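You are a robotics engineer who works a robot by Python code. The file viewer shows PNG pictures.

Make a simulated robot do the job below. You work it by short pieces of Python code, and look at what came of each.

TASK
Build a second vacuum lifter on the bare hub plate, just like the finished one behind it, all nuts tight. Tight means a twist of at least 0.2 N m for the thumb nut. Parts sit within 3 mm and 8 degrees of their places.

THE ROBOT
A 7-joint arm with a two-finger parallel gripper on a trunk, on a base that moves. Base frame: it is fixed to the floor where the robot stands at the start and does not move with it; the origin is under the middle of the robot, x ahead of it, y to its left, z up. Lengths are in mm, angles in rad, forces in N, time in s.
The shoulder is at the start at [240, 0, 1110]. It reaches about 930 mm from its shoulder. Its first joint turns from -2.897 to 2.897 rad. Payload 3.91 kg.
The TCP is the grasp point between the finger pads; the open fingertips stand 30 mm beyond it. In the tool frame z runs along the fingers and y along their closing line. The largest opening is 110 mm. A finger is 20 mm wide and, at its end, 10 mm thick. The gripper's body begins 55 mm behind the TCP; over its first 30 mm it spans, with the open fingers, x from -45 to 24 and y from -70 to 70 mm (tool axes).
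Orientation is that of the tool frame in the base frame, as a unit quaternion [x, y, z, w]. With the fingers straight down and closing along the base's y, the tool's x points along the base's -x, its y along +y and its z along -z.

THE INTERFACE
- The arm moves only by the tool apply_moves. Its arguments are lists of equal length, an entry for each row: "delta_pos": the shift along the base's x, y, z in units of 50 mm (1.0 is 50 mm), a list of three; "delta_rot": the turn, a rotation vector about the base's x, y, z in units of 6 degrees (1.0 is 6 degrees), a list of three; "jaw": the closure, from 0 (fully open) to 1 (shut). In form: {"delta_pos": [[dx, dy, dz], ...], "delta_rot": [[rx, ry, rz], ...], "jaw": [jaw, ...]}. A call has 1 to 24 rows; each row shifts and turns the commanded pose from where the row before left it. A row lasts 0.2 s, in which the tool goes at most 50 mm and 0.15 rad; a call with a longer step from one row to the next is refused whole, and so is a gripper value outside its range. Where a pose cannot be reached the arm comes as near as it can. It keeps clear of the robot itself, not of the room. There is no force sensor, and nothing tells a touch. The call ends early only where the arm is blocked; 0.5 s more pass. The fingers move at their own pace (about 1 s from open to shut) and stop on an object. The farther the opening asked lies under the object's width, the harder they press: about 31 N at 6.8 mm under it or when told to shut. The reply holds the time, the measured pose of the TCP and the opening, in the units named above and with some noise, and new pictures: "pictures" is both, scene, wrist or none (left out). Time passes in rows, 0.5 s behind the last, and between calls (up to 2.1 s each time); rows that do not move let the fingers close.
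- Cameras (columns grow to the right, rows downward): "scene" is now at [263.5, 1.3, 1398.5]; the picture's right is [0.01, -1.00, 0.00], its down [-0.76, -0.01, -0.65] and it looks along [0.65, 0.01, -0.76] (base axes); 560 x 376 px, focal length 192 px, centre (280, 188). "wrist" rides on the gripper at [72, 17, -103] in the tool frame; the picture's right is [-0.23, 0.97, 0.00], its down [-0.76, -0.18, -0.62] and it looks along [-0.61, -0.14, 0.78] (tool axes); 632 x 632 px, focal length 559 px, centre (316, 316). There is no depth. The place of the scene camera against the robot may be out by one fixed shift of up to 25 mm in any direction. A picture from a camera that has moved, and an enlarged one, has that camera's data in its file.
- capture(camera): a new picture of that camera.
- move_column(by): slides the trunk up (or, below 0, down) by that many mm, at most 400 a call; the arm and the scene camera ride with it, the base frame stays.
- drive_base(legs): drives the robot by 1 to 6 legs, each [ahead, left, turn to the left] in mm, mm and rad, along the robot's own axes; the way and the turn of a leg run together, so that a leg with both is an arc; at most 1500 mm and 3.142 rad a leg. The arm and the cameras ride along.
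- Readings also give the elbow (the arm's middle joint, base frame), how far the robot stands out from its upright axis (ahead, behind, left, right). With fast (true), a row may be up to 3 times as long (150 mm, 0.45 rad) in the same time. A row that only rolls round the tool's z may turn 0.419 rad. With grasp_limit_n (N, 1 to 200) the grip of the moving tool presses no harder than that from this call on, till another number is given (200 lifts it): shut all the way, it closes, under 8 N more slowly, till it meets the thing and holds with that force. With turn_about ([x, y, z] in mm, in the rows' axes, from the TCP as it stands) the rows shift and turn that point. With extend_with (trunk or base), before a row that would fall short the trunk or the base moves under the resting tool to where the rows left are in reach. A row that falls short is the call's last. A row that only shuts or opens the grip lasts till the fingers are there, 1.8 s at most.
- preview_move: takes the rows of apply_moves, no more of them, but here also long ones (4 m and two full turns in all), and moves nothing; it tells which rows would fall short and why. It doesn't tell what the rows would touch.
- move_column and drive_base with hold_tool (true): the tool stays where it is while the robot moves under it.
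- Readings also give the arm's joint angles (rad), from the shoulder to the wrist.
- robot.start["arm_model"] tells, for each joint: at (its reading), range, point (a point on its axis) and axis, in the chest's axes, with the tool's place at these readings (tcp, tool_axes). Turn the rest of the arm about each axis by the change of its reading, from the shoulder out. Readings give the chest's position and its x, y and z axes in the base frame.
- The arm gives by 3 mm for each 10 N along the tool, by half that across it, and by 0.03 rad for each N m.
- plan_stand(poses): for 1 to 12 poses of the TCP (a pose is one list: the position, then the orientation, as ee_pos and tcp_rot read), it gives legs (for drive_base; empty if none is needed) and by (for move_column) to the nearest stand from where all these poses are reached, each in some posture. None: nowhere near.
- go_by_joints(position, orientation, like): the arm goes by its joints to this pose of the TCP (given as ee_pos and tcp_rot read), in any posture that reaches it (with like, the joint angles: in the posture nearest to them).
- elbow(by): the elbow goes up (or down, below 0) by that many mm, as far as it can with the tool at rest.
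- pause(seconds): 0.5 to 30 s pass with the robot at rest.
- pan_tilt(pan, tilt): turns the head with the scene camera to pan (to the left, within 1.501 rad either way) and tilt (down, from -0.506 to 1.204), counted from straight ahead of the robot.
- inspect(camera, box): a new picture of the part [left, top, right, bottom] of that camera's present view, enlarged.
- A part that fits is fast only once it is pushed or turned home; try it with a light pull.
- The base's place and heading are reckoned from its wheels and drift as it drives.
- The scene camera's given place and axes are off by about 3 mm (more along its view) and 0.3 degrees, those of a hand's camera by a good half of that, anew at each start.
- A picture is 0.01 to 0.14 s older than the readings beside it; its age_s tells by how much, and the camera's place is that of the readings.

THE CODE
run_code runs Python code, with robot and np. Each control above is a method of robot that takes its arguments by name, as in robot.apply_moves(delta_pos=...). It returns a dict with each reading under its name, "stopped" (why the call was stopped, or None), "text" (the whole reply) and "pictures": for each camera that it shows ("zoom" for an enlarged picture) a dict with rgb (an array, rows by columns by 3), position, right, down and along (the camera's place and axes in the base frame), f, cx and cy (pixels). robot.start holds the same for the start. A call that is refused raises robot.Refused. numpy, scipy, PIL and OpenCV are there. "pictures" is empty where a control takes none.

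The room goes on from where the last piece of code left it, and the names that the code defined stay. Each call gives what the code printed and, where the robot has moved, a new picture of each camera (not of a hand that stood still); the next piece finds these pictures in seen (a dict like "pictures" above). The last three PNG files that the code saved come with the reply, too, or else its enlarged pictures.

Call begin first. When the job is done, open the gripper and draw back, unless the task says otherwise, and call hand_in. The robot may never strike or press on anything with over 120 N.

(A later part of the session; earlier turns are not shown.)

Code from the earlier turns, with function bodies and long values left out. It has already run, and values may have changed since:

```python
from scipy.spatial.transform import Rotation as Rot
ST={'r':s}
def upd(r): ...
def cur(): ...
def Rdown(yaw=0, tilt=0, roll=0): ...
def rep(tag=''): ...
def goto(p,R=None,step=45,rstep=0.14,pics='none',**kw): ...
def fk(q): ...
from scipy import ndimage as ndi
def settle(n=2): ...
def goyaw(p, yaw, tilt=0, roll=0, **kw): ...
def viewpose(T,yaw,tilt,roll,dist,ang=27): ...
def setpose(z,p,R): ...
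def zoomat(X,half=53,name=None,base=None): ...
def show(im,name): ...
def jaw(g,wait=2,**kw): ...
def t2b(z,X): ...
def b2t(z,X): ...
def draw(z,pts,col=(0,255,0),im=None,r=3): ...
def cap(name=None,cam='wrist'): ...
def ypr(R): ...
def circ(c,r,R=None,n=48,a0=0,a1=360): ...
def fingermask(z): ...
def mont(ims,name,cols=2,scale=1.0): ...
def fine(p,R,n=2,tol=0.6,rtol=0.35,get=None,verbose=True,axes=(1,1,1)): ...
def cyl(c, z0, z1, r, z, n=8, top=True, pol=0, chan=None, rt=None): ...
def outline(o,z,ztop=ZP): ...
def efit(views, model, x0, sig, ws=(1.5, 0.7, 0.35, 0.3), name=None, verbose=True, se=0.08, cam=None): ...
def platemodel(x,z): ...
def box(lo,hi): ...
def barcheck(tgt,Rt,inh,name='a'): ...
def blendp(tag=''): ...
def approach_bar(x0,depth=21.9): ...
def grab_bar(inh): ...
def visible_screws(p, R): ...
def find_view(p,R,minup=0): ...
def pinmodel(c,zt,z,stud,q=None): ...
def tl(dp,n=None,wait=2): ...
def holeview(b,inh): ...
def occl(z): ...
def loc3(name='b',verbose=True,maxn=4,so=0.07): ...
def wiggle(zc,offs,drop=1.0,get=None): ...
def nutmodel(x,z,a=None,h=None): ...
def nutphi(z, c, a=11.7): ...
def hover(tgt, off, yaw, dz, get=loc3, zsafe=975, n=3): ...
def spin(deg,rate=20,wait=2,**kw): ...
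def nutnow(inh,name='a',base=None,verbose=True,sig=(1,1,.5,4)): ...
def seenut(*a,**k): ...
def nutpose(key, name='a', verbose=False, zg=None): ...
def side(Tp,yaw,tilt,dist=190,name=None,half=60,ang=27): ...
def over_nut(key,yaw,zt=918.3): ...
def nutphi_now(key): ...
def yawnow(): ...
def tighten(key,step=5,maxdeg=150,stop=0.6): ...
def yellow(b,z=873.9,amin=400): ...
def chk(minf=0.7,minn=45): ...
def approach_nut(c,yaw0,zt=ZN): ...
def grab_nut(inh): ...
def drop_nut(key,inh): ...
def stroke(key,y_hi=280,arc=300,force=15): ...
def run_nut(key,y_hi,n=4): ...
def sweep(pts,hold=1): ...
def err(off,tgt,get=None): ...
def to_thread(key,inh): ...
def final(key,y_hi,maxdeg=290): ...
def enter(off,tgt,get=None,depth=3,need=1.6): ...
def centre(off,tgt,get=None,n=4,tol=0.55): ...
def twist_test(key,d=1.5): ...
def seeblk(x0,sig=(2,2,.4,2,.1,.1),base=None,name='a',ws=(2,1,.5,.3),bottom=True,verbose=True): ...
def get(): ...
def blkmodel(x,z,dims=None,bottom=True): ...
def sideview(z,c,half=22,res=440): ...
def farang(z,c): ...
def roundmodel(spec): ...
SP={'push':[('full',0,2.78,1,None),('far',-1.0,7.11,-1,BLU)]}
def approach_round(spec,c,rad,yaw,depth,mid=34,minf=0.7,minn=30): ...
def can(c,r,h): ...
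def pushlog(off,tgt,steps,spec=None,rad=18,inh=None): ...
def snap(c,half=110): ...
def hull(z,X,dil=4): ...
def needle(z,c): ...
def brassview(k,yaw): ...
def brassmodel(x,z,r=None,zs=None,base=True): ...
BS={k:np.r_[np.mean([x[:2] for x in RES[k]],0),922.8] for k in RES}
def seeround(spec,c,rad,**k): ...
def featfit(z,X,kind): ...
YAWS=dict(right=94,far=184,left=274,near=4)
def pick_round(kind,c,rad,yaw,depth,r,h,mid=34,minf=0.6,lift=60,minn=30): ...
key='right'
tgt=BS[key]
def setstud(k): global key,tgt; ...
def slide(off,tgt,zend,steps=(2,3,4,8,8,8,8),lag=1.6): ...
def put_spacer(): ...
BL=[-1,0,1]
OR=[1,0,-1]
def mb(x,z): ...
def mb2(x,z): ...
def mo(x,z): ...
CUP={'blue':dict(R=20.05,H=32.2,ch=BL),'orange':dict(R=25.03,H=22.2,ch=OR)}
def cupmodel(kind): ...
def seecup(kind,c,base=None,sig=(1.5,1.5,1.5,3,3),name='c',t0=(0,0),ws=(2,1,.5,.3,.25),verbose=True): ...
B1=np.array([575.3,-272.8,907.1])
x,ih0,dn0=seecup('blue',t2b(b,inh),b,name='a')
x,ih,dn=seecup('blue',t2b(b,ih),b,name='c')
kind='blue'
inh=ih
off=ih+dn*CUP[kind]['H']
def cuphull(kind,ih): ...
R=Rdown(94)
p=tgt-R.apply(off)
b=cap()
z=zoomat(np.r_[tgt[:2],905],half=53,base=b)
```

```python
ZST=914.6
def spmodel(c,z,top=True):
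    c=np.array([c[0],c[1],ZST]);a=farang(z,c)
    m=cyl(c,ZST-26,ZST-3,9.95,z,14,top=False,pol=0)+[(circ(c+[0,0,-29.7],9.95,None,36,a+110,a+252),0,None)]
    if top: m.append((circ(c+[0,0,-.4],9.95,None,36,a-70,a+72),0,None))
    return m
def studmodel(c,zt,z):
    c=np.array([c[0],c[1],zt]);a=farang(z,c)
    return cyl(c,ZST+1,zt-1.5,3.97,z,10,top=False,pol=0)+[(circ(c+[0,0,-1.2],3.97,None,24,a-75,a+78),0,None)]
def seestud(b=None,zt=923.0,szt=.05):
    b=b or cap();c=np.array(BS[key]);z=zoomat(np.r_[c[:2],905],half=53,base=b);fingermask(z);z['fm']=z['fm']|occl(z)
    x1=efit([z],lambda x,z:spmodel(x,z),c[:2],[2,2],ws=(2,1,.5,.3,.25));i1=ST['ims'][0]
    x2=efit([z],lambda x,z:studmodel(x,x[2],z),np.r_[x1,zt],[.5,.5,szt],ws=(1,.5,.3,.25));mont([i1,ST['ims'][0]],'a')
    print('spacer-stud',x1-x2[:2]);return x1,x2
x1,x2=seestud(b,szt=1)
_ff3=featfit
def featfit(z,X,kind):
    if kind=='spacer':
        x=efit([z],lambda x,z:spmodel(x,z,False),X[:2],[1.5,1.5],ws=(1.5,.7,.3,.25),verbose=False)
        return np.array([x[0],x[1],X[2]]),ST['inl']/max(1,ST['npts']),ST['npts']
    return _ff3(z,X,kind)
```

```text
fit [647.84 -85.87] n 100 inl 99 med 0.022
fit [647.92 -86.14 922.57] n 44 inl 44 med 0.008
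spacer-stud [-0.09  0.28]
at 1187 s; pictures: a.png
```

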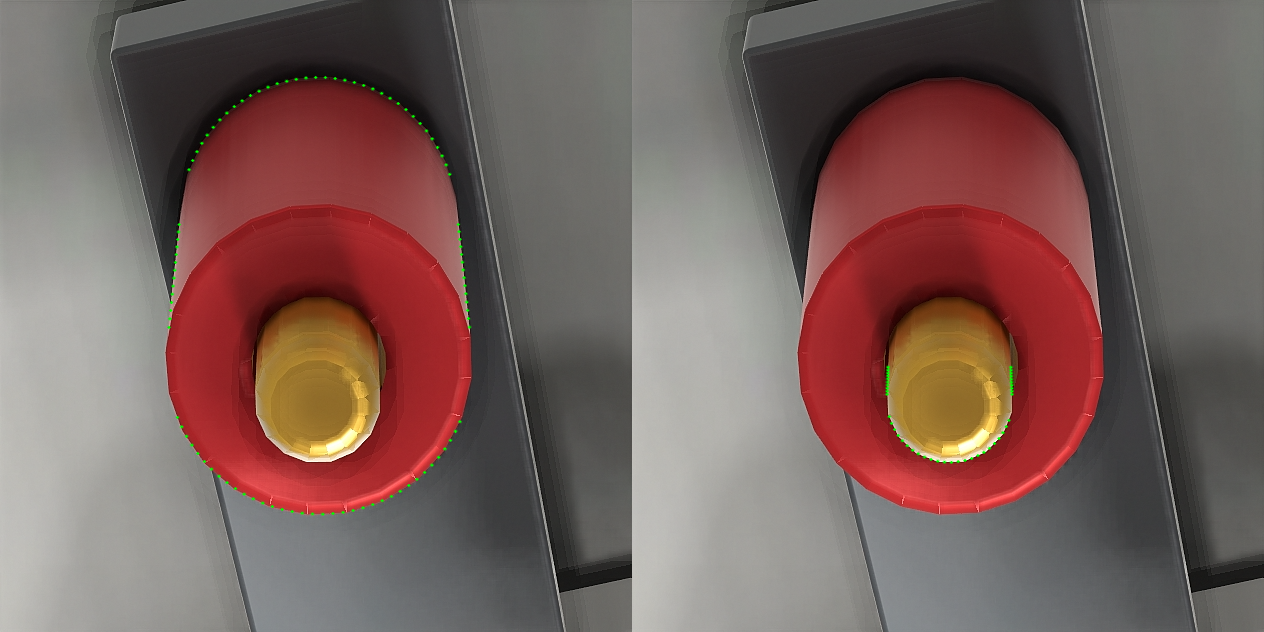

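```python
def setref(x1,x2,w=0.7):
    # world: stud at BS[key]; spacer at BS+offset
    ST['spc']=np.array(BS[key][:2])+w*(x1-x2[:2])
def locs(name=None,verbose=False):
    b=cap();c=ST['spc'];v=(b['position'][:2]-c);v/=np.linalg.norm(v)
    z=zoomat(np.r_[c+5*v,890],half=53,base=b);setpose(z,b['tp'],b['tR']);fingermask(z);z['fm']=z['fm']|ndi.binary_dilation(occl(z),iterations=5)
    try: x=efit([z],lambda x,z:spmodel(x,z,False),c,[1.0,1.0],ws=(1.5,.7,.3,.25),verbose=False);ok=ST['npts']>=14 and ST['inl']>=0.7*ST['npts']
    except Exception as ex: ok=False
    b['nobs']=ST['inl'] if ok else 0
    if ok:
        setpose(b,b['tp']+np.r_[c-x,0],b['tR'])
        if verbose: print('corr',c-x,ST['inl'],ST['npts'])
    if name: mont(ST['ims'],name)
    return b
setref(x1,x2)
R=Rdown(94);p=tgt-R.apply(off)
goto(p+[0,0,22],R,step=25);settle()
b=fine(p+[0,0,6],R,n=3,get=lambda:locs('a',True),tol=0.55);print(t2b(b,off)-tgt)
```

```text
corr [-0.87 -0.02] 62 64
corr [-0.14  0.42] 60 61
corr [-0.    0.15] 59 59
fine: left [ 0.3  -0.22  0.33] [ 0.22 -0.09  0.03] after 2
[-0.37  0.06  5.67]
at 1189 s; pictures: scene, wrist, a.png
```

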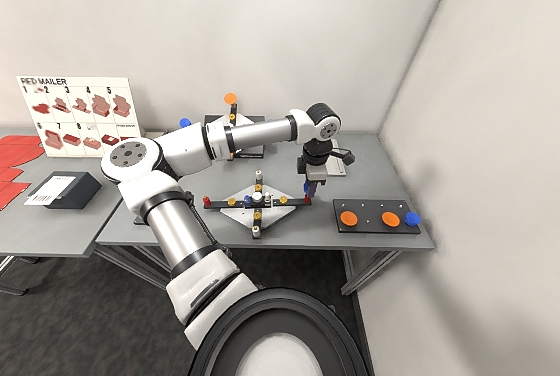

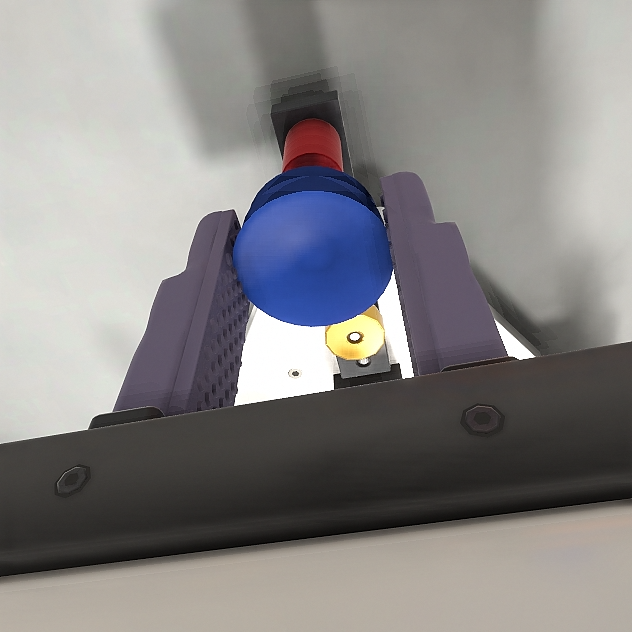

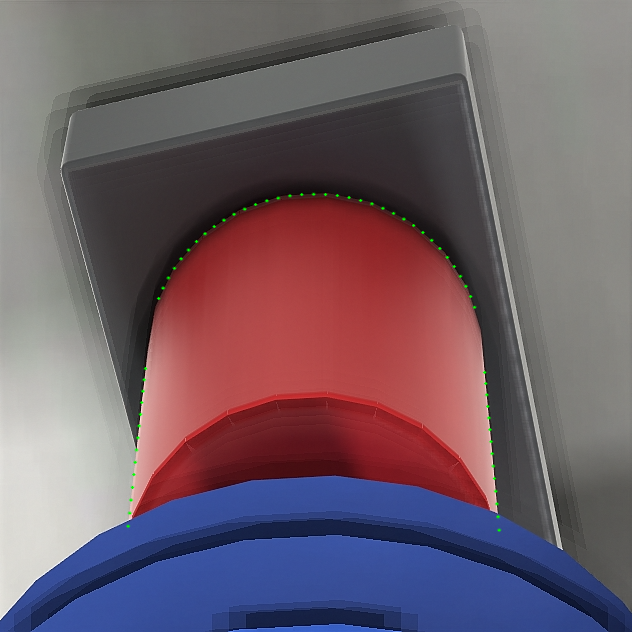

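```python
ST['cmd']=0
def cupstate(tag=''):
    b=locs();x,ih,dn=seecup(kind,t2b(b,inh),b,name=None,verbose=False,sig=(1,1,1.5,3,3));o=ih+dn*CUP[kind]['H']
    e=t2b(b,o)-tgt
    print(tag,'cmd',ST['cmd'],'tool err',t2b(b,off)-tgt,'cup err',e,'dih',ih-inh,'axis',np.degrees(dn[:2]),'tilt',x[3:],'gap',b['gap'],'n',b['nobs'],ST['inl'])
    ST['b']=b;return e,ih,dn
def cpush(steps):
    for dz in steps:
        tl((0,0,dz),max(1,abs(dz)//2));ST['cmd']+=dz;r=cupstate()
    return r
cupstate();cpush([-3,-1,-1,-1,-1,-1]);
```

```text
cmd 0 tool err [-0.37  0.06  5.67] cup err [-0.39  0.03  5.67] dih [-0.  0.  0.] axis [-0.05 -0.32] tilt [-0.15 -0.23] gap 38.2 n 59 97
 cmd -3 tool err [-0.2  -0.7   3.49] cup err [-0.21 -0.73  3.51] dih [ 0.    0.01 -0.02] axis [-0.04 -0.34] tilt [-0.19 -0.26] gap 38.2 n 55 96
 cmd -4 tool err [-0.23 -0.62  2.24] cup err [-0.24 -0.66  2.26] dih [ 0.    0.01 -0.02] axis [-0.04 -0.34] tilt [-0.18 -0.2 ] gap 38.2 n 53 96
 cmd -5 tool err [-1.22 -0.41  0.56] cup err [-1.24 -0.43  0.57] dih [ 0.    0.01 -0.01] axis [-0.05 -0.33] tilt [-0.17 -0.19] gap 38.2 n 52 97
 cmd -6 tool err [-0.21 -0.61 -0.04] cup err [-0.22 -0.64 -0.02] dih [ 0.    0.01 -0.01] axis [-0.04 -0.34] tilt [-0.18 -0.23] gap 38.2 n 50 96
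 cmd -7 tool err [-0.63 -0.36 -0.48] cup err [-0.64 -0.38 -0.47] dih [ 0.   -0.01 -0.01] axis [-0.06 -0.32] tilt [-0.11 -0.43] gap 38.2 n 51 97
 cmd -8 tool err [-0.57 -0.14 -0.83] cup err [-0.57 -0.15 -0.8 ] dih [ 0.01  0.   -0.04] axis [-0.09 -0.35] tilt [-0.02 -0.34] gap 38.2 n 50 96
at 1194 s; pictures: scene, wrist, 2935_zoom.png, 2938_zoom.png, 2939_zoom.png
```

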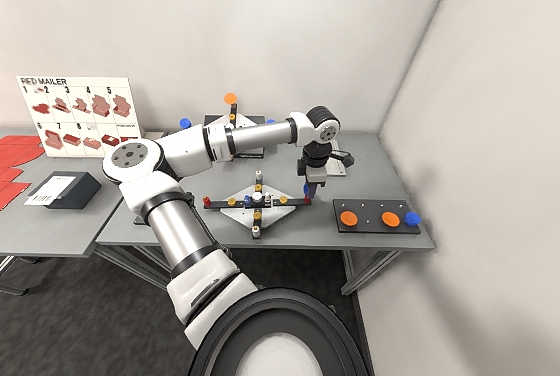

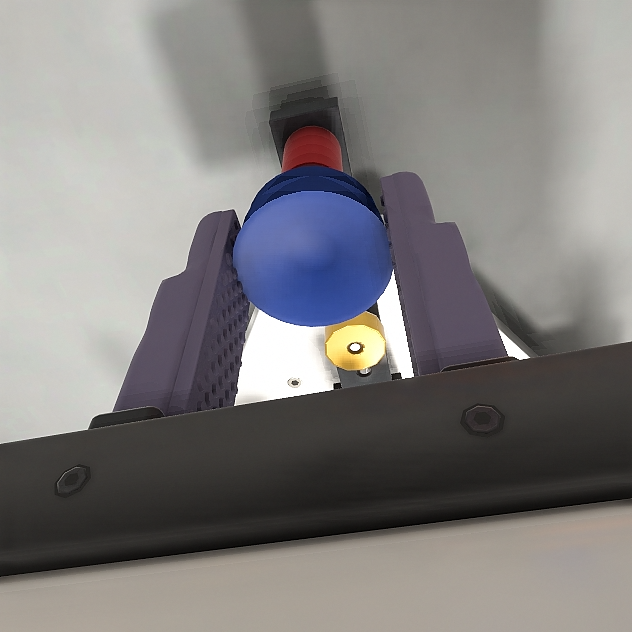

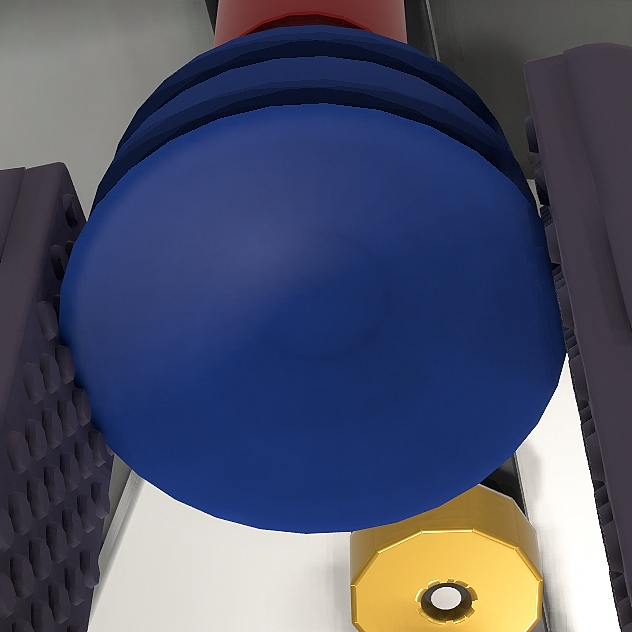

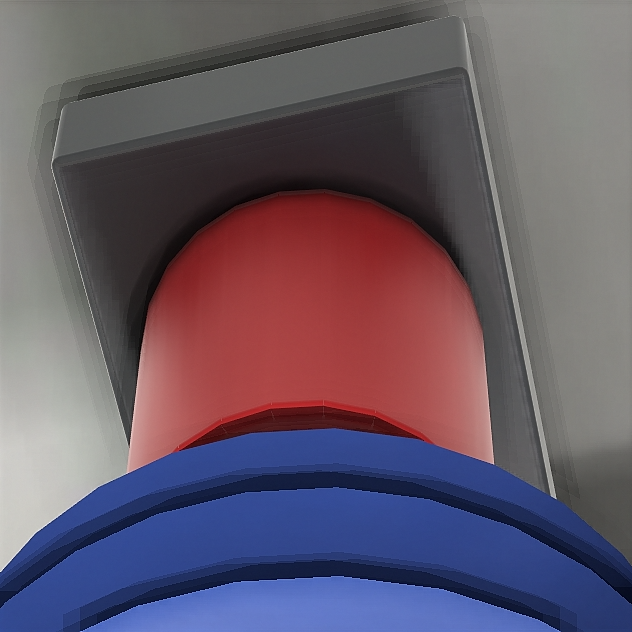

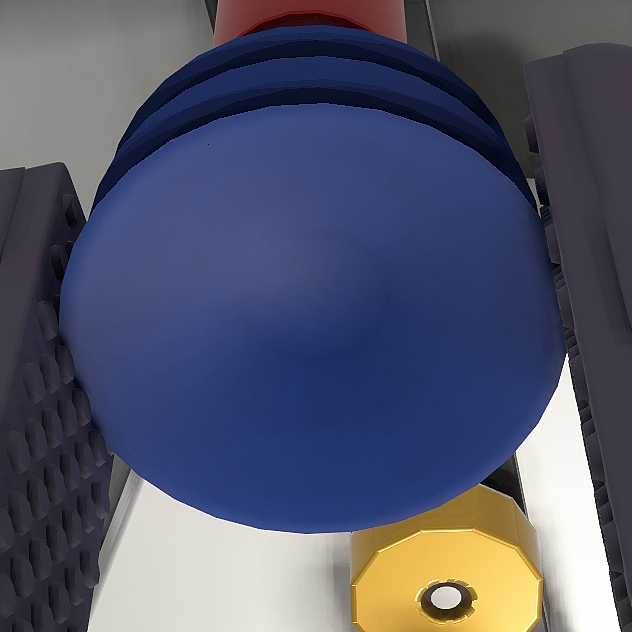

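```python
tl((1,0,0),1);cupstate();
```

```text
cmd -8 tool err [ 0.21 -0.16 -2.15] cup err [ 0.2  -0.16 -2.12] dih [ 0.01  0.01 -0.03] axis [-0.11 -0.36] tilt [-0.13 -0.19] gap 38.2 n 49 95
at 1194 s; pictures: scene, wrist, 2943_zoom.png, 2944_zoom.png
```

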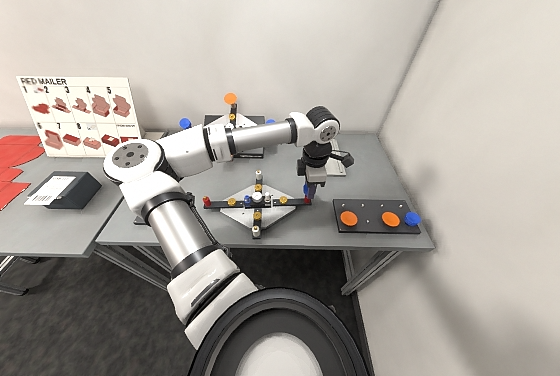

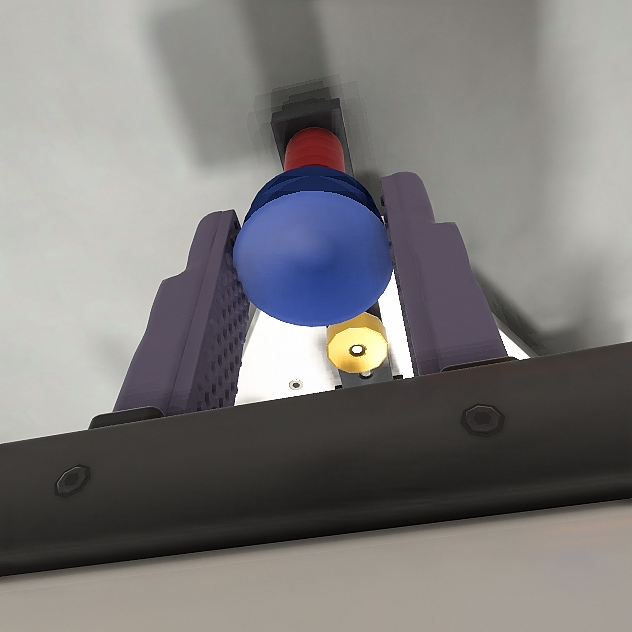

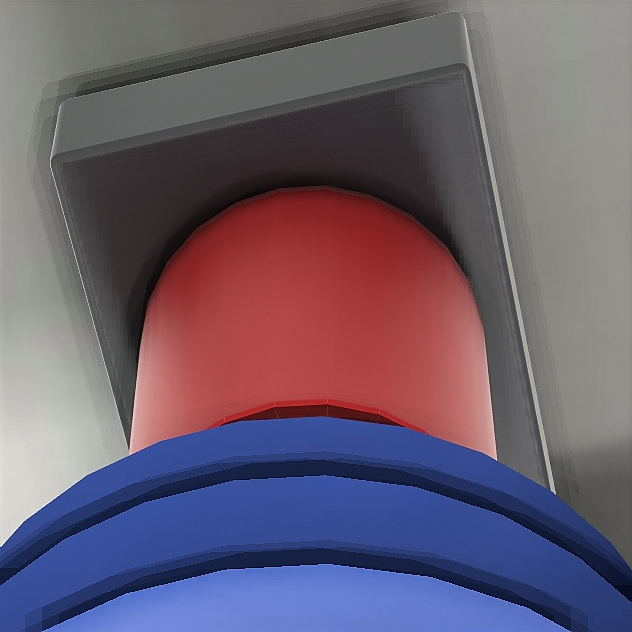

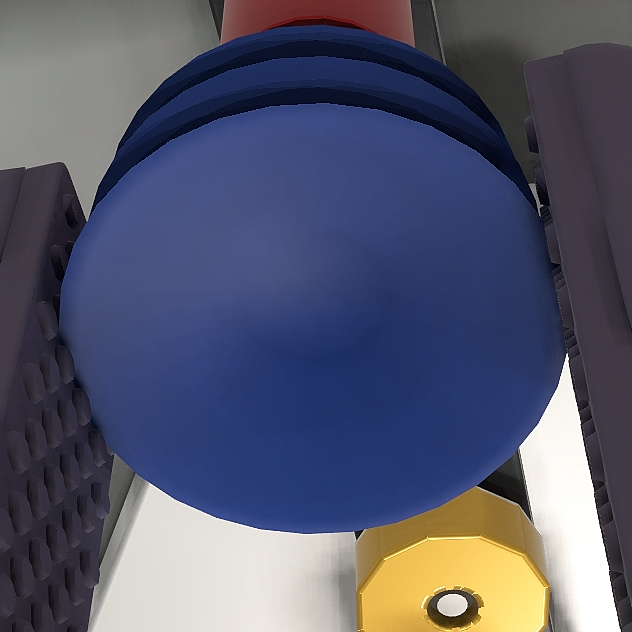

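```python
cpush([-2,-1,-1,-1,-1,-1,-1,-1,-1]);show(ST['b']['rgb'],'a')
```

```text
cmd -10 tool err [ 0.18 -0.12 -4.38] cup err [ 0.17 -0.08 -4.39] dih [-0.01  0.    0.01] axis [-0.15 -0.35] tilt [-0.06 -0.24] gap 38.2 n 47 97
 cmd -11 tool err [ 0.23 -0.14 -5.39] cup err [ 0.22 -0.1  -5.39] dih [-0.01  0.01 -0.  ] axis [-0.15 -0.36] tilt [-0.04 -0.26] gap 38.2 n 46 97
 cmd -12 tool err [ 0.12 -0.24 -5.84] cup err [ 0.11 -0.2  -5.84] dih [-0.01  0.01 -0.  ] axis [-0.15 -0.36] tilt [-0.05 -0.3 ] gap 38.2 n 44 97
 cmd -13 tool err [ 0.14 -0.08 -7.09] cup err [ 0.13 -0.05 -7.08] dih [-0.    0.01 -0.01] axis [-0.15 -0.35] tilt [-0.05 -0.25] gap 38.2 n 44 97
 cmd -14 tool err [ 0.12 -0.04 -8.32] cup err [ 0.1  -0.01 -8.31] dih [-0.    0.01 -0.01] axis [-0.14 -0.35] tilt [-0.09 -0.24] gap 38.2 n 42 97
 cmd -15 tool err [ 0.03  0.05 -8.17] cup err [ 0.01  0.18 -8.16] dih [-0.    0.   -0.01] axis [-0.32 -0.33] tilt [ 0.16 -0.06] gap 38.2 n 42 97
 cmd -16 tool err [ 0.04  0.05 -8.21] cup err [ 0.   0.2 -8.2] dih [-0.   -0.01 -0.01] axis [-0.35 -0.31] tilt [ 0.18 -0.04] gap 38.2 n 42 97
 cmd -17 tool err [ 0.04 -0.   -8.16] cup err [ 0.01  0.17 -8.16] dih [-0.01 -0.01  0.  ] axis [-0.39 -0.31] tilt [ 0.2  -0.05] gap 38.2 n 42 97
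 cmd -18 tool err [ 0.06  0.03 -8.27] cup err [ 0.03  0.2  -8.27] dih [-0.01 -0.01 -0.01] axis [-0.4 -0.3] tilt [ 0.18 -0.01] gap 38.2 n 42 97
at 1201 s; pictures: scene, wrist, a.png
```

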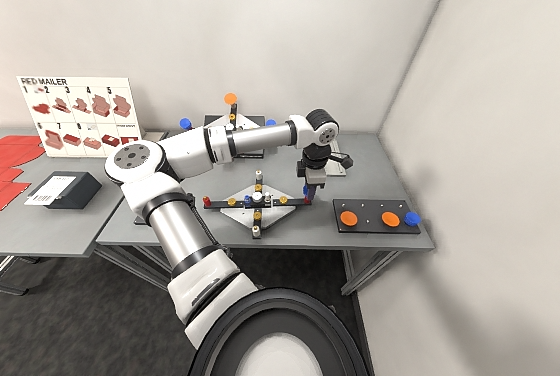

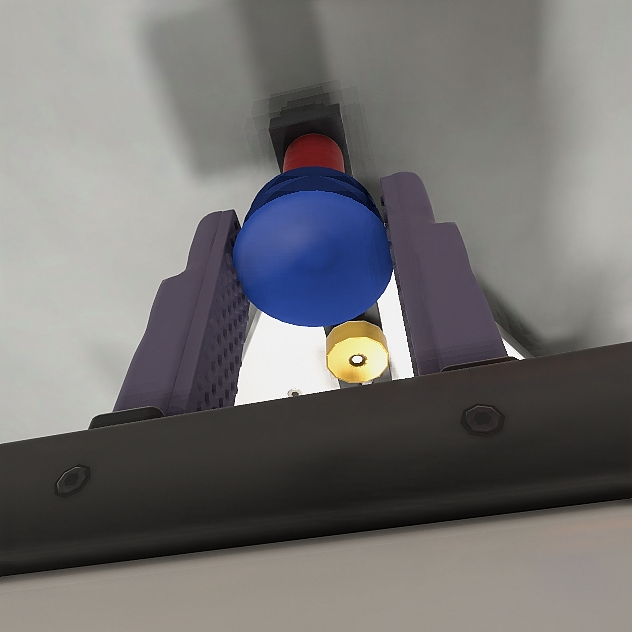

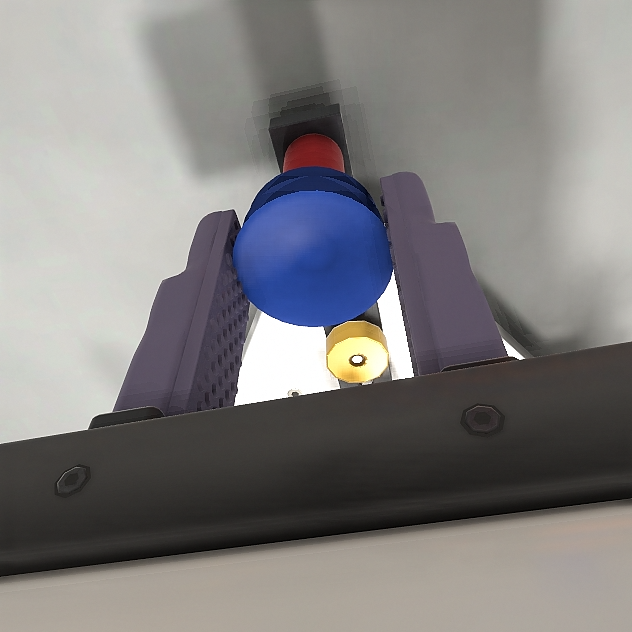

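```python
cpush([-1,-1,-1,-1]);print('pull');cpush([6,2,1,1,1]);show(ST['b']['rgb'],'a')
```

```text
cmd -19 tool err [ 0.05  0.02 -8.28] cup err [ 0.01  0.2  -8.26] dih [-0.   -0.01 -0.02] axis [-0.42 -0.3 ] tilt [ 0.18 -0.06] gap 38.2 n 42 97
 cmd -20 tool err [ 0.06  0.04 -8.4 ] cup err [ 0.02  0.24 -8.38] dih [-0.   -0.01 -0.02] axis [-0.44 -0.3 ] tilt [ 0.21 -0.04] gap 38.2 n 42 97
 cmd -21 tool err [ 0.06  0.03 -8.35] cup err [ 0.02  0.23 -8.32] dih [-0.   -0.01 -0.03] axis [-0.44 -0.29] tilt [ 0.21 -0.04] gap 38.2 n 42 97
 cmd -22 tool err [ 0.07  0.05 -8.38] cup err [ 0.03  0.23 -8.33] dih [ 0.   -0.01 -0.04] axis [-0.41 -0.3 ] tilt [ 0.19 -0.06] gap 38.2 n 41 96
pull
 cmd -16 tool err [ 0.03 -0.14 -7.84] cup err [-0.01  0.03 -7.8 ] dih [-0.   -0.01 -0.03] axis [-0.4  -0.28] tilt [ 0.19 -0.05] gap 38.2 n 42 97
 cmd -14 tool err [ 0.02 -0.2  -7.7 ] cup err [-0.02 -0.04 -7.66] dih [-0.   -0.   -0.04] axis [-0.38 -0.29] tilt [ 0.23 -0.06] gap 38.2 n 42 96
 cmd -13 tool err [ 0.02 -0.25 -7.49] cup err [-0.04 -0.09 -7.44] dih [ 0.    0.   -0.04] axis [-0.37 -0.27] tilt [ 0.19 -0.03] gap 38.2 n 43 96
 cmd -12 tool err [ 0.34 -0.25 -4.77] cup err [ 0.29 -0.09 -4.74] dih [-0.01  0.01 -0.04] axis [-0.36 -0.3 ] tilt [ 0.13 -0.2 ] gap 38.2 n 45 96
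 cmd -11 tool err [ 0.31 -0.29 -4.94] cup err [ 0.26 -0.15 -4.89] dih [ 0.    0.01 -0.05] axis [-0.36 -0.3 ] tilt [ 0.13 -0.2 ] gap 38.2 n 45 95
at 1207 s; pictures: scene, wrist, a.png
```

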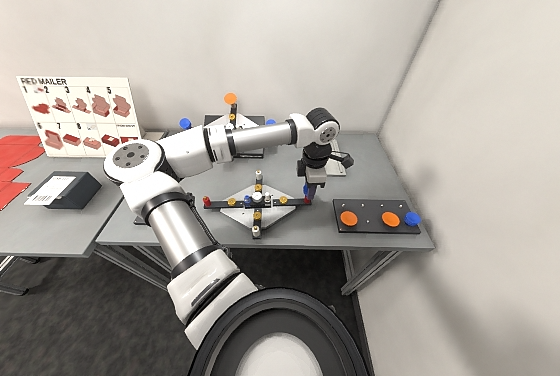

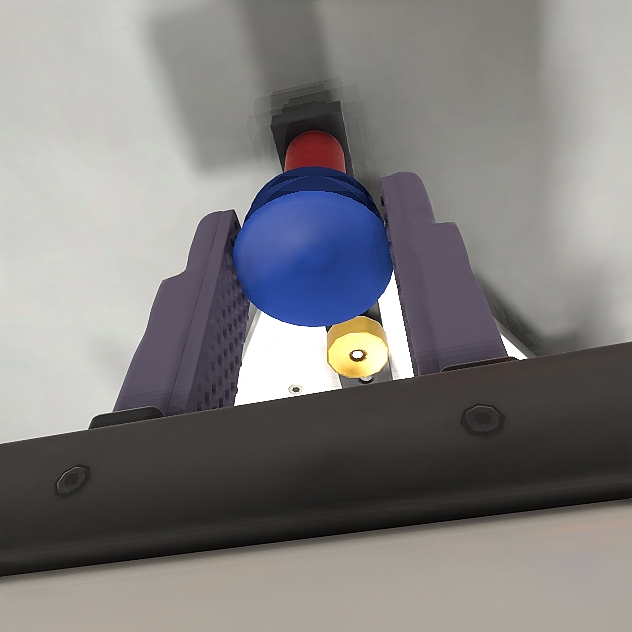

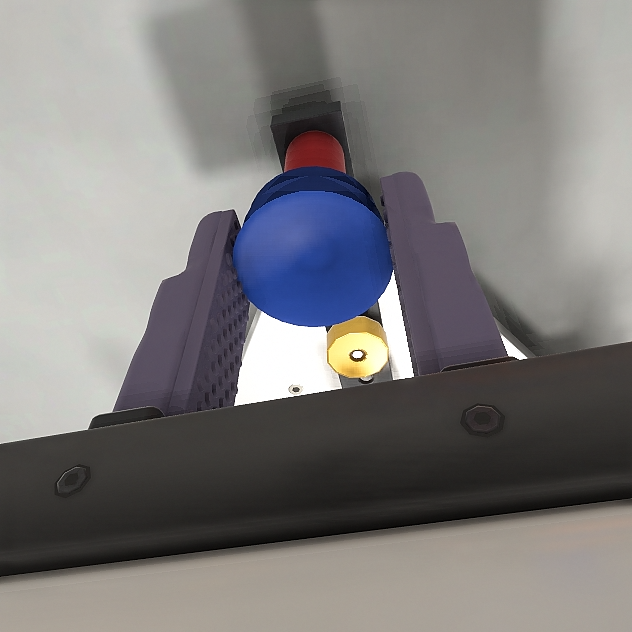

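```python
cpush([-3,-4,-4,-1,-1,-1,-1]);settle(5);cupstate();print('pull');cpush([8,2,1,1,1,1,1]);show(ST['b']['rgb'],'a')
```

```text
 cmd -14 tool err [ 0.22 -0.51 -6.66] cup err [ 0.16 -0.35 -6.63] dih [-0.    0.01 -0.03] axis [-0.38 -0.29] tilt [ 0.18 -0.17] gap 38.2 n 44 96
 cmd -18 tool err [ 0.15 -0.34 -8.08] cup err [ 0.09 -0.18 -8.04] dih [-0.    0.   -0.03] axis [-0.39 -0.29] tilt [ 0.25 -0.24] gap 38.2 n 42 96
 cmd -22 tool err [ 0.14 -0.16 -8.81] cup err [ 0.08  0.04 -8.78] dih [-0.    0.   -0.03] axis [-0.45 -0.28] tilt [ 0.32 -0.38] gap 38.2 n 42 97
 cmd -23 tool err [ 0.14 -0.16 -8.97] cup err [ 0.09  0.07 -8.93] dih [-0.    0.   -0.04] axis [-0.51 -0.3 ] tilt [ 0.37 -0.4 ] gap 38.2 n 41 97
 cmd -24 tool err [ 0.14 -0.22 -8.97] cup err [ 0.09  0.06 -8.94] dih [-0.01 -0.   -0.02] axis [-0.58 -0.29] tilt [ 0.43 -0.4 ] gap 38.2 n 41 97
 cmd -25 tool err [ 0.15 -0.27 -8.97] cup err [ 0.09  0.04 -8.94] dih [-0.01  0.   -0.03] axis [-0.64 -0.3 ] tilt [ 0.46 -0.4 ] gap 38.2 n 41 97
 cmd -26 tool err [ 0.16 -0.25 -9.08] cup err [ 0.09  0.08 -9.04] dih [-0.01  0.   -0.03] axis [-0.67 -0.29] tilt [ 0.44 -0.4 ] gap 38.2 n 41 97
 cmd -26 tool err [ 0.16 -0.26 -9.12] cup err [ 0.1   0.09 -9.09] dih [-0.01  0.   -0.04] axis [-0.71 -0.29] tilt [ 0.44 -0.41] gap 38.2 n 41 97
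pull
 cmd -18 tool err [ 0.19 -0.4  -8.52] cup err [ 0.13 -0.09 -8.47] dih [-0.01 -0.   -0.04] axis [-0.63 -0.29] tilt [ 0.39 -0.21] gap 38.2 n 42 97
 cmd -16 tool err [ 0.2  -0.4  -8.48] cup err [ 0.13 -0.1  -8.43] dih [-0.01  0.   -0.05] axis [-0.62 -0.27] tilt [ 0.41 -0.14] gap 38.2 n 42 96
 cmd -15 tool err [ 0.17 -0.3  -8.47] cup err [ 0.1  -0.02 -8.4 ] dih [ 0.    0.01 -0.07] axis [-0.61 -0.29] tilt [ 0.41 -0.14] gap 38.2 n 42 95
 cmd -14 tool err [ 0.17 -0.54 -6.82] cup err [ 0.09 -0.24 -6.76] dih [-0.    0.   -0.06] axis [-0.63 -0.26] tilt [ 0.45 -0.11] gap 38.2 n 43 97
 cmd -13 tool err [ 0.2  -0.39 -6.21] cup err [ 0.13 -0.09 -6.16] dih [-0.01  0.   -0.05] axis [-0.63 -0.27] tilt [ 0.43 -0.16] gap 38.2 n 44 97
 cmd -12 tool err [ 0.22 -0.37 -5.32] cup err [ 0.16 -0.07 -5.27] dih [-0.01  0.   -0.05] axis [-0.62 -0.29] tilt [ 0.38 -0.17] gap 38.2 n 45 96
 cmd -11 tool err [ 0.22 -0.37 -5.39] cup err [ 0.16 -0.07 -5.33] dih [-0.01  0.   -0.06] axis [-0.62 -0.29] tilt [ 0.37 -0.17] gap 38.2 n 45 96
at 1219 s; pictures: scene, wrist, a.png
```

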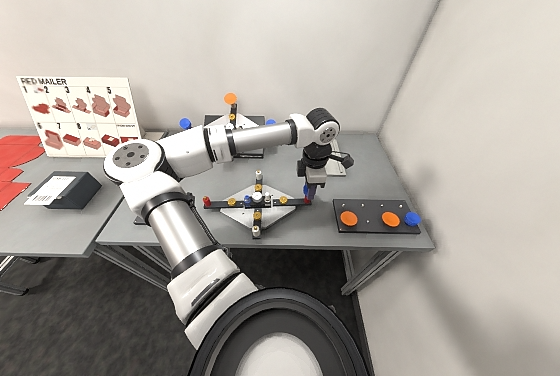

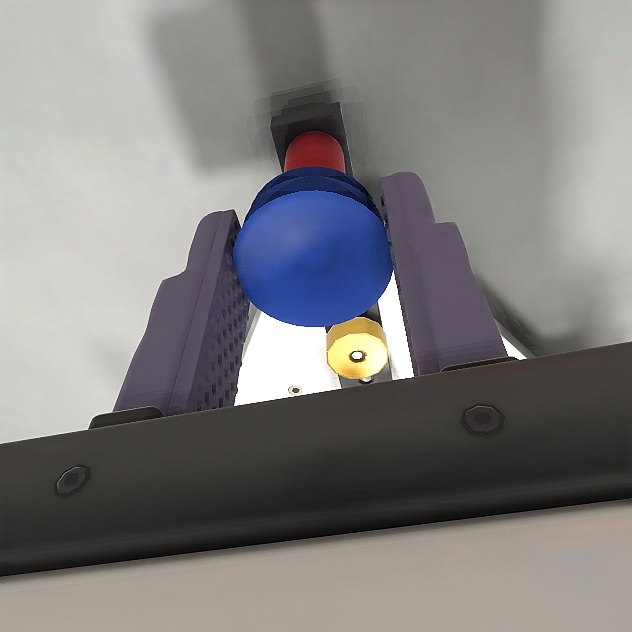

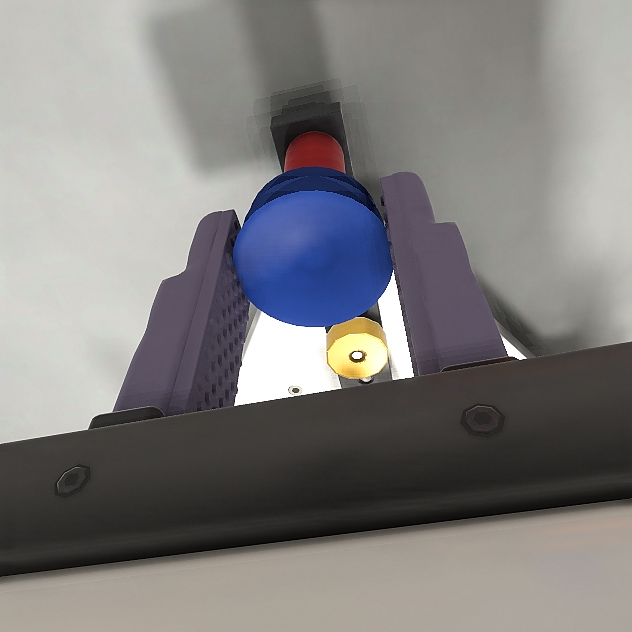

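```python
cpush([-3,-3,-1])
y0=ypr(ST['b']['tR'])[0];c=0
for d in (-10,-20,-20,-20,-20):
    spin(d,rate=10);c+=d;cupstate();print('   yaw lag',ypr(ST['b']['tR'])[0]-(y0+c),'raw',ypr(cur()[1]))
show(ST['b']['rgb'],'a')
```

```text
cmd -14 tool err [ 0.13 -0.48 -7.18] cup err [ 0.07 -0.19 -7.09] dih [ 0.    0.01 -0.08] axis [-0.61 -0.29] tilt [ 0.38 -0.17] gap 38.2 n 42 95
 cmd -17 tool err [ 0.12 -0.38 -8.64] cup err [ 0.05 -0.09 -8.59] dih [-0.01 -0.   -0.05] axis [-0.6  -0.26] tilt [ 0.38 -0.14] gap 38.2 n 42 97
 cmd -18 tool err [ 0.09 -0.4  -8.61] cup err [ 0.02 -0.11 -8.56] dih [-0.01 -0.   -0.05] axis [-0.58 -0.27] tilt [ 0.37 -0.19] gap 38.2 n 42 97
 cmd -18 tool err [ 0.12 -0.36 -8.8 ] cup err [ 0.11 -0.11 -8.72] dih [ 0.    0.01 -0.07] axis [-0.54 -0.31] tilt [ 0.7  -0.37] gap 38.2 n 41 96
   yaw lag 0.03754040615612553 raw [84.   -0.25 -0.07]
 cmd -18 tool err [ 0.04 -0.29 -9.14] cup err [ 0.11 -0.09 -9.07] dih [ 0.    0.   -0.07] axis [-0.47 -0.32] tilt [ 0.31 -0.32] gap 38.2 n 42 96
   yaw lag 0.16811898201260078 raw [64.17  0.04  0.16]
 cmd -18 tool err [-0.09 -0.29 -8.85] cup err [-0.   -0.16 -8.78] dih [ 0.    0.01 -0.07] axis [-0.36 -0.32] tilt [ 0.03 -0.37] gap 38.2 n 42 96
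   yaw lag 0.20754691562597571 raw [44.16  0.11  0.04]
 cmd -18 tool err [-0.41 -0.3  -8.35] cup err [-0.33 -0.23 -8.28] dih [ 0.    0.   -0.07] axis [-0.29 -0.3 ] tilt [-0.06 -0.44] gap 38.2 n 42 96
   yaw lag 0.04013444097489227 raw [24.01 -0.11 -0.02]
 cmd -18 tool err [-0.34 -0.24 -8.89] cup err [-0.3  -0.18 -8.81] dih [ 0.01  0.   -0.08] axis [-0.2  -0.27] tilt [-0.14 -0.45] gap 38.2 n 42 97
   yaw lag 0.027037396810592362 raw [ 3.9  -0.35  0.1 ]
at 1226 s; pictures: scene, wrist, a.png
```

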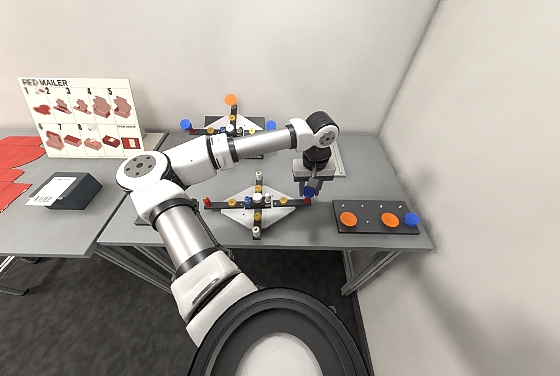

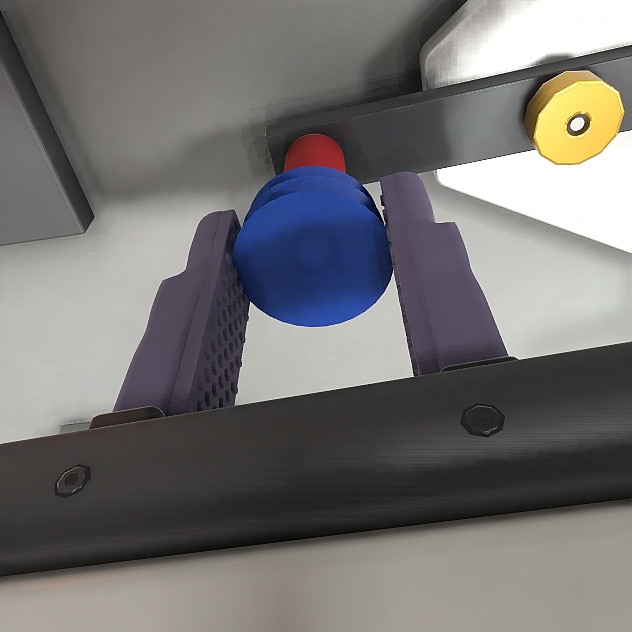

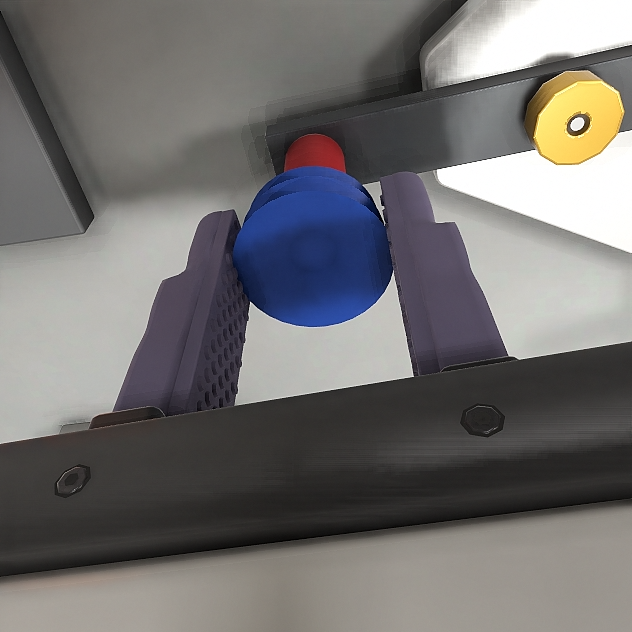

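```python
print('pull');cpush([4,2,1]);print('seat');cpush([-4,-3,-2,4])
print(jaw(56,3));b=cap();seecup(kind,t2b(b,inh),b,name='c');tl((0,0,60));ST['held']=[];rep()
```

```text
pull
 cmd -14 tool err [-0.18 -0.26 -7.44] cup err [-0.22 -0.21 -7.37] dih [ 0.01  0.   -0.08] axis [-0.05 -0.25] tilt [-0.17 -0.31] gap 38.2 n 44 97
 cmd -12 tool err [-0.48 -0.24 -5.17] cup err [-0.51 -0.18 -5.09] dih [ 0.01  0.   -0.08] axis [-0.06 -0.26] tilt [-0.14 -0.29] gap 38.2 n 46 97
 cmd -11 tool err [ 0.01 -0.33 -5.34] cup err [-0.02 -0.27 -5.27] dih [ 0.01 -0.   -0.07] axis [-0.06 -0.25] tilt [-0.14 -0.3 ] gap 38.2 n 48 97
seat
 cmd -15 tool err [-0.24 -0.31 -8.25] cup err [-0.27 -0.25 -8.17] dih [ 0.01  0.   -0.08] axis [-0.05 -0.26] tilt [-0.11 -0.21] gap 38.2 n 43 97
 cmd -18 tool err [-0.25 -0.25 -8.28] cup err [-0.29 -0.19 -8.2 ] dih [ 0.01  0.   -0.08] axis [-0.05 -0.25] tilt [-0.09 -0.32] gap 38.2 n 43 97
 cmd -20 tool err [-0.22 -0.24 -8.36] cup err [-0.27 -0.18 -8.28] dih [ 0.01  0.   -0.08] axis [-0.03 -0.25] tilt [-0.13 -0.35] gap 38.2 n 43 97
 cmd -16 tool err [-0.2  -0.25 -8.33] cup err [-0.24 -0.19 -8.25] dih [ 0.01  0.   -0.08] axis [-0.03 -0.25] tilt [-0.12 -0.28] gap 38.2 n 43 97
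56.2
cup [647.51 -86.24 946.97   0.03  -0.24] inl 125/126 in tool [ 0.15 -0.08  8.96] axis deg [-0.02 -0.09] bottom [ 0.14 -0.13 41.16]
 t 1234.2 p [ 647.7  -85.9 1014.5] ypr [ 3.9  -0.35  0.1 ] gap 56.2 q [-0.83  1.71  1.36  2.06  1.35  1.7   1.82] elb [501.0, 241.0, 1166.7]
at 1234 s; pictures: scene, wrist, c.png
```

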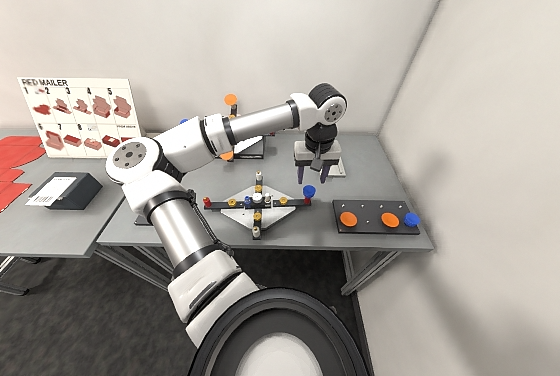

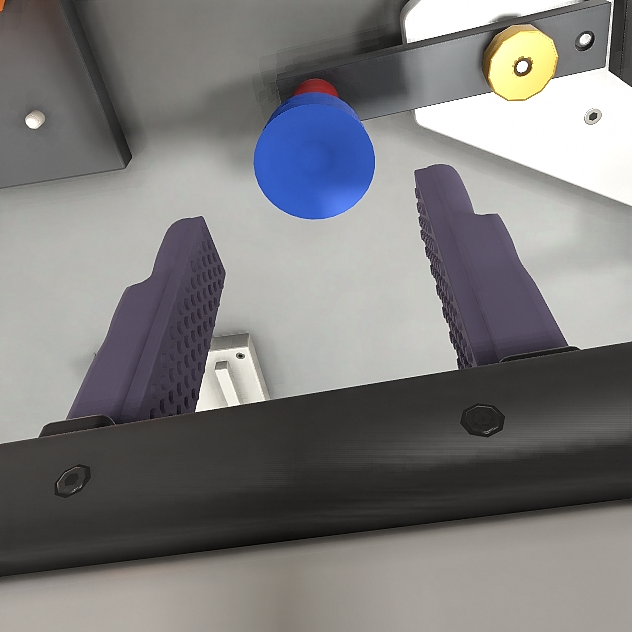

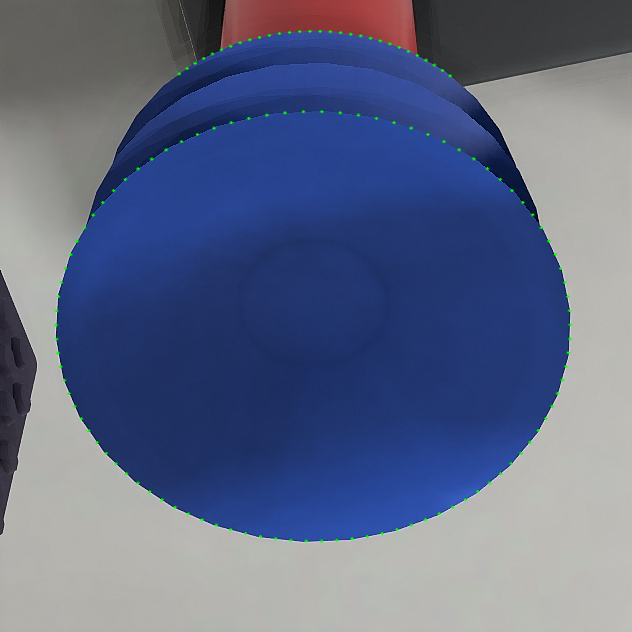

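```python
Tp=np.r_[tgt[:2],915]
p=viewpose(Tp,94,-55,0,220,27);print(p)
goyaw([648,-190,1030],94,0);goyaw([p[0],p[1],1010],94,-55,step=30);goyaw(p,94,-55,step=20);settle(3);rep()
b=cap();z=zoomat(Tp,half=100,base=b);z2=zoomat(Tp,half=53,base=b)
mont([sideview(z,Tp,half=36,res=648),sideview(z2,Tp,half=16,res=648)],'a')
```

```text
[ 645.09 -176.96  945.3 ]
 t 1240.8 p [ 644.9 -176.   946.8] ypr [ 93.96 -54.94  -0.23] gap 56.2 q [0.05 2.02 2.19 1.64 1.18 1.95 0.1 ] elb [571.5, -45.0, 1248.5]
at 1241 s; pictures: scene, wrist, a.png
```

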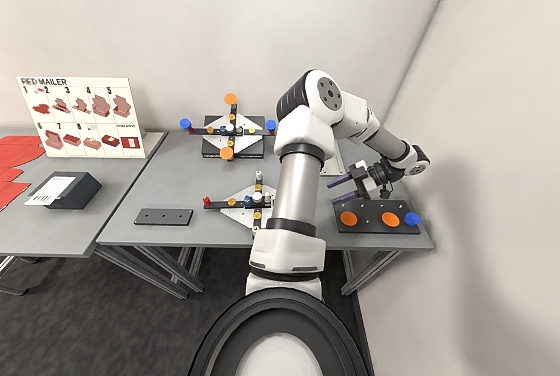

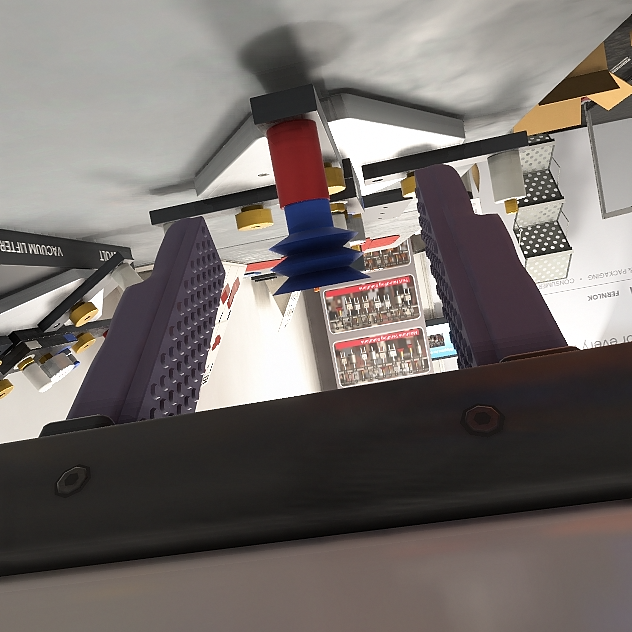

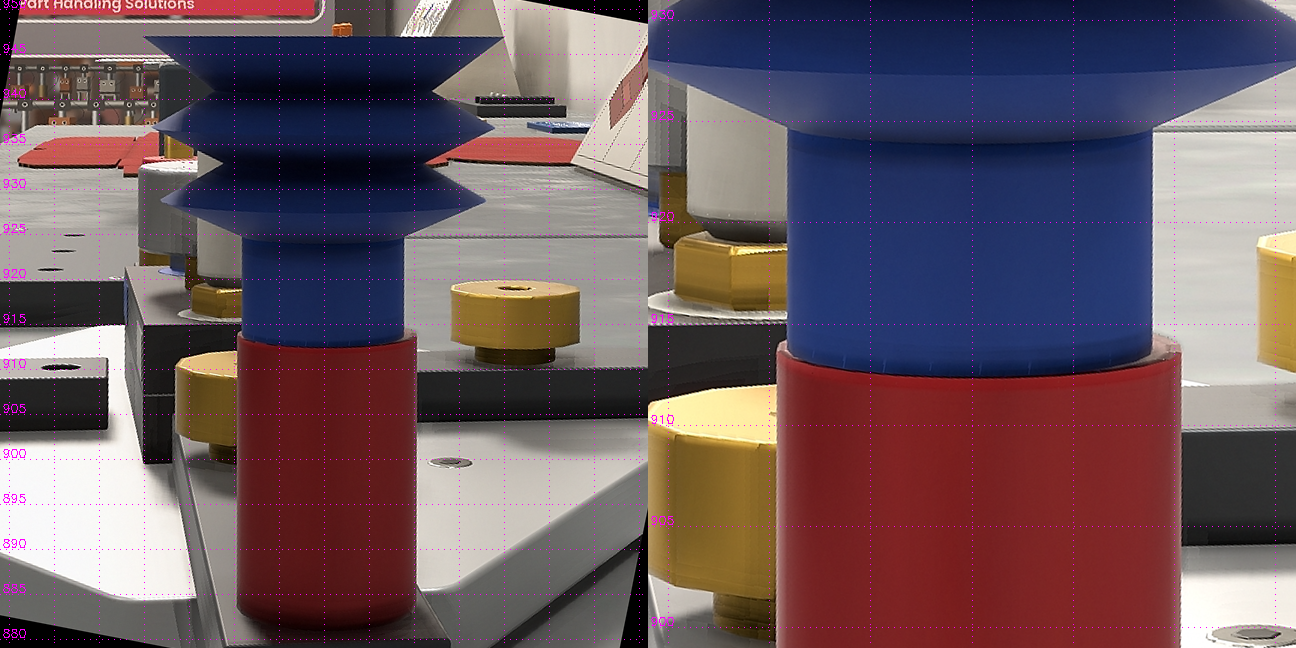

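```python
goyaw([p[0],p[1]-10,1020],94,-55,step=25);goyaw([600,-208,1020],94,0,step=30);rep()
if ST['r']['elbow'][2]>1235 if 'elbow' in ST['r'] else False: upd(robot.elbow(by=-60));rep()
jaw(62,2)
O1=np.array([575.4,-208.2,897.1])
goto([O1[0],O1[1],O1[2]+58],Rdown(94),step=25);settle();rep()
b=cap();x,ih,dn=seecup('orange',O1,b,name='a')
```

```text
t 1243.9 p [ 601.  -208.  1021.1] ypr [94.21 -0.01  0.16] gap 56.2 q [-0.55  1.85  1.42  2.05  1.25  1.57 -0.02] elb [553.4, 150.8, 1216.1]
 t 1246.3 p [ 573.7 -207.8  953.8] ypr [94.21 -0.17  0.16] gap 62.0 q [-0.55  1.79  1.54  2.17  1.37  1.47 -0.12] elb [559.8, 152.9, 1190.3]
cup [ 575.27 -208.09  895.77    1.22   -0.14] inl 96/96 in tool [ 0.81 -1.8  57.72] axis deg [-1.12 -0.38] bottom [ 0.38 -1.95 79.92]
at 1246 s; pictures: scene, wrist, a.png
```

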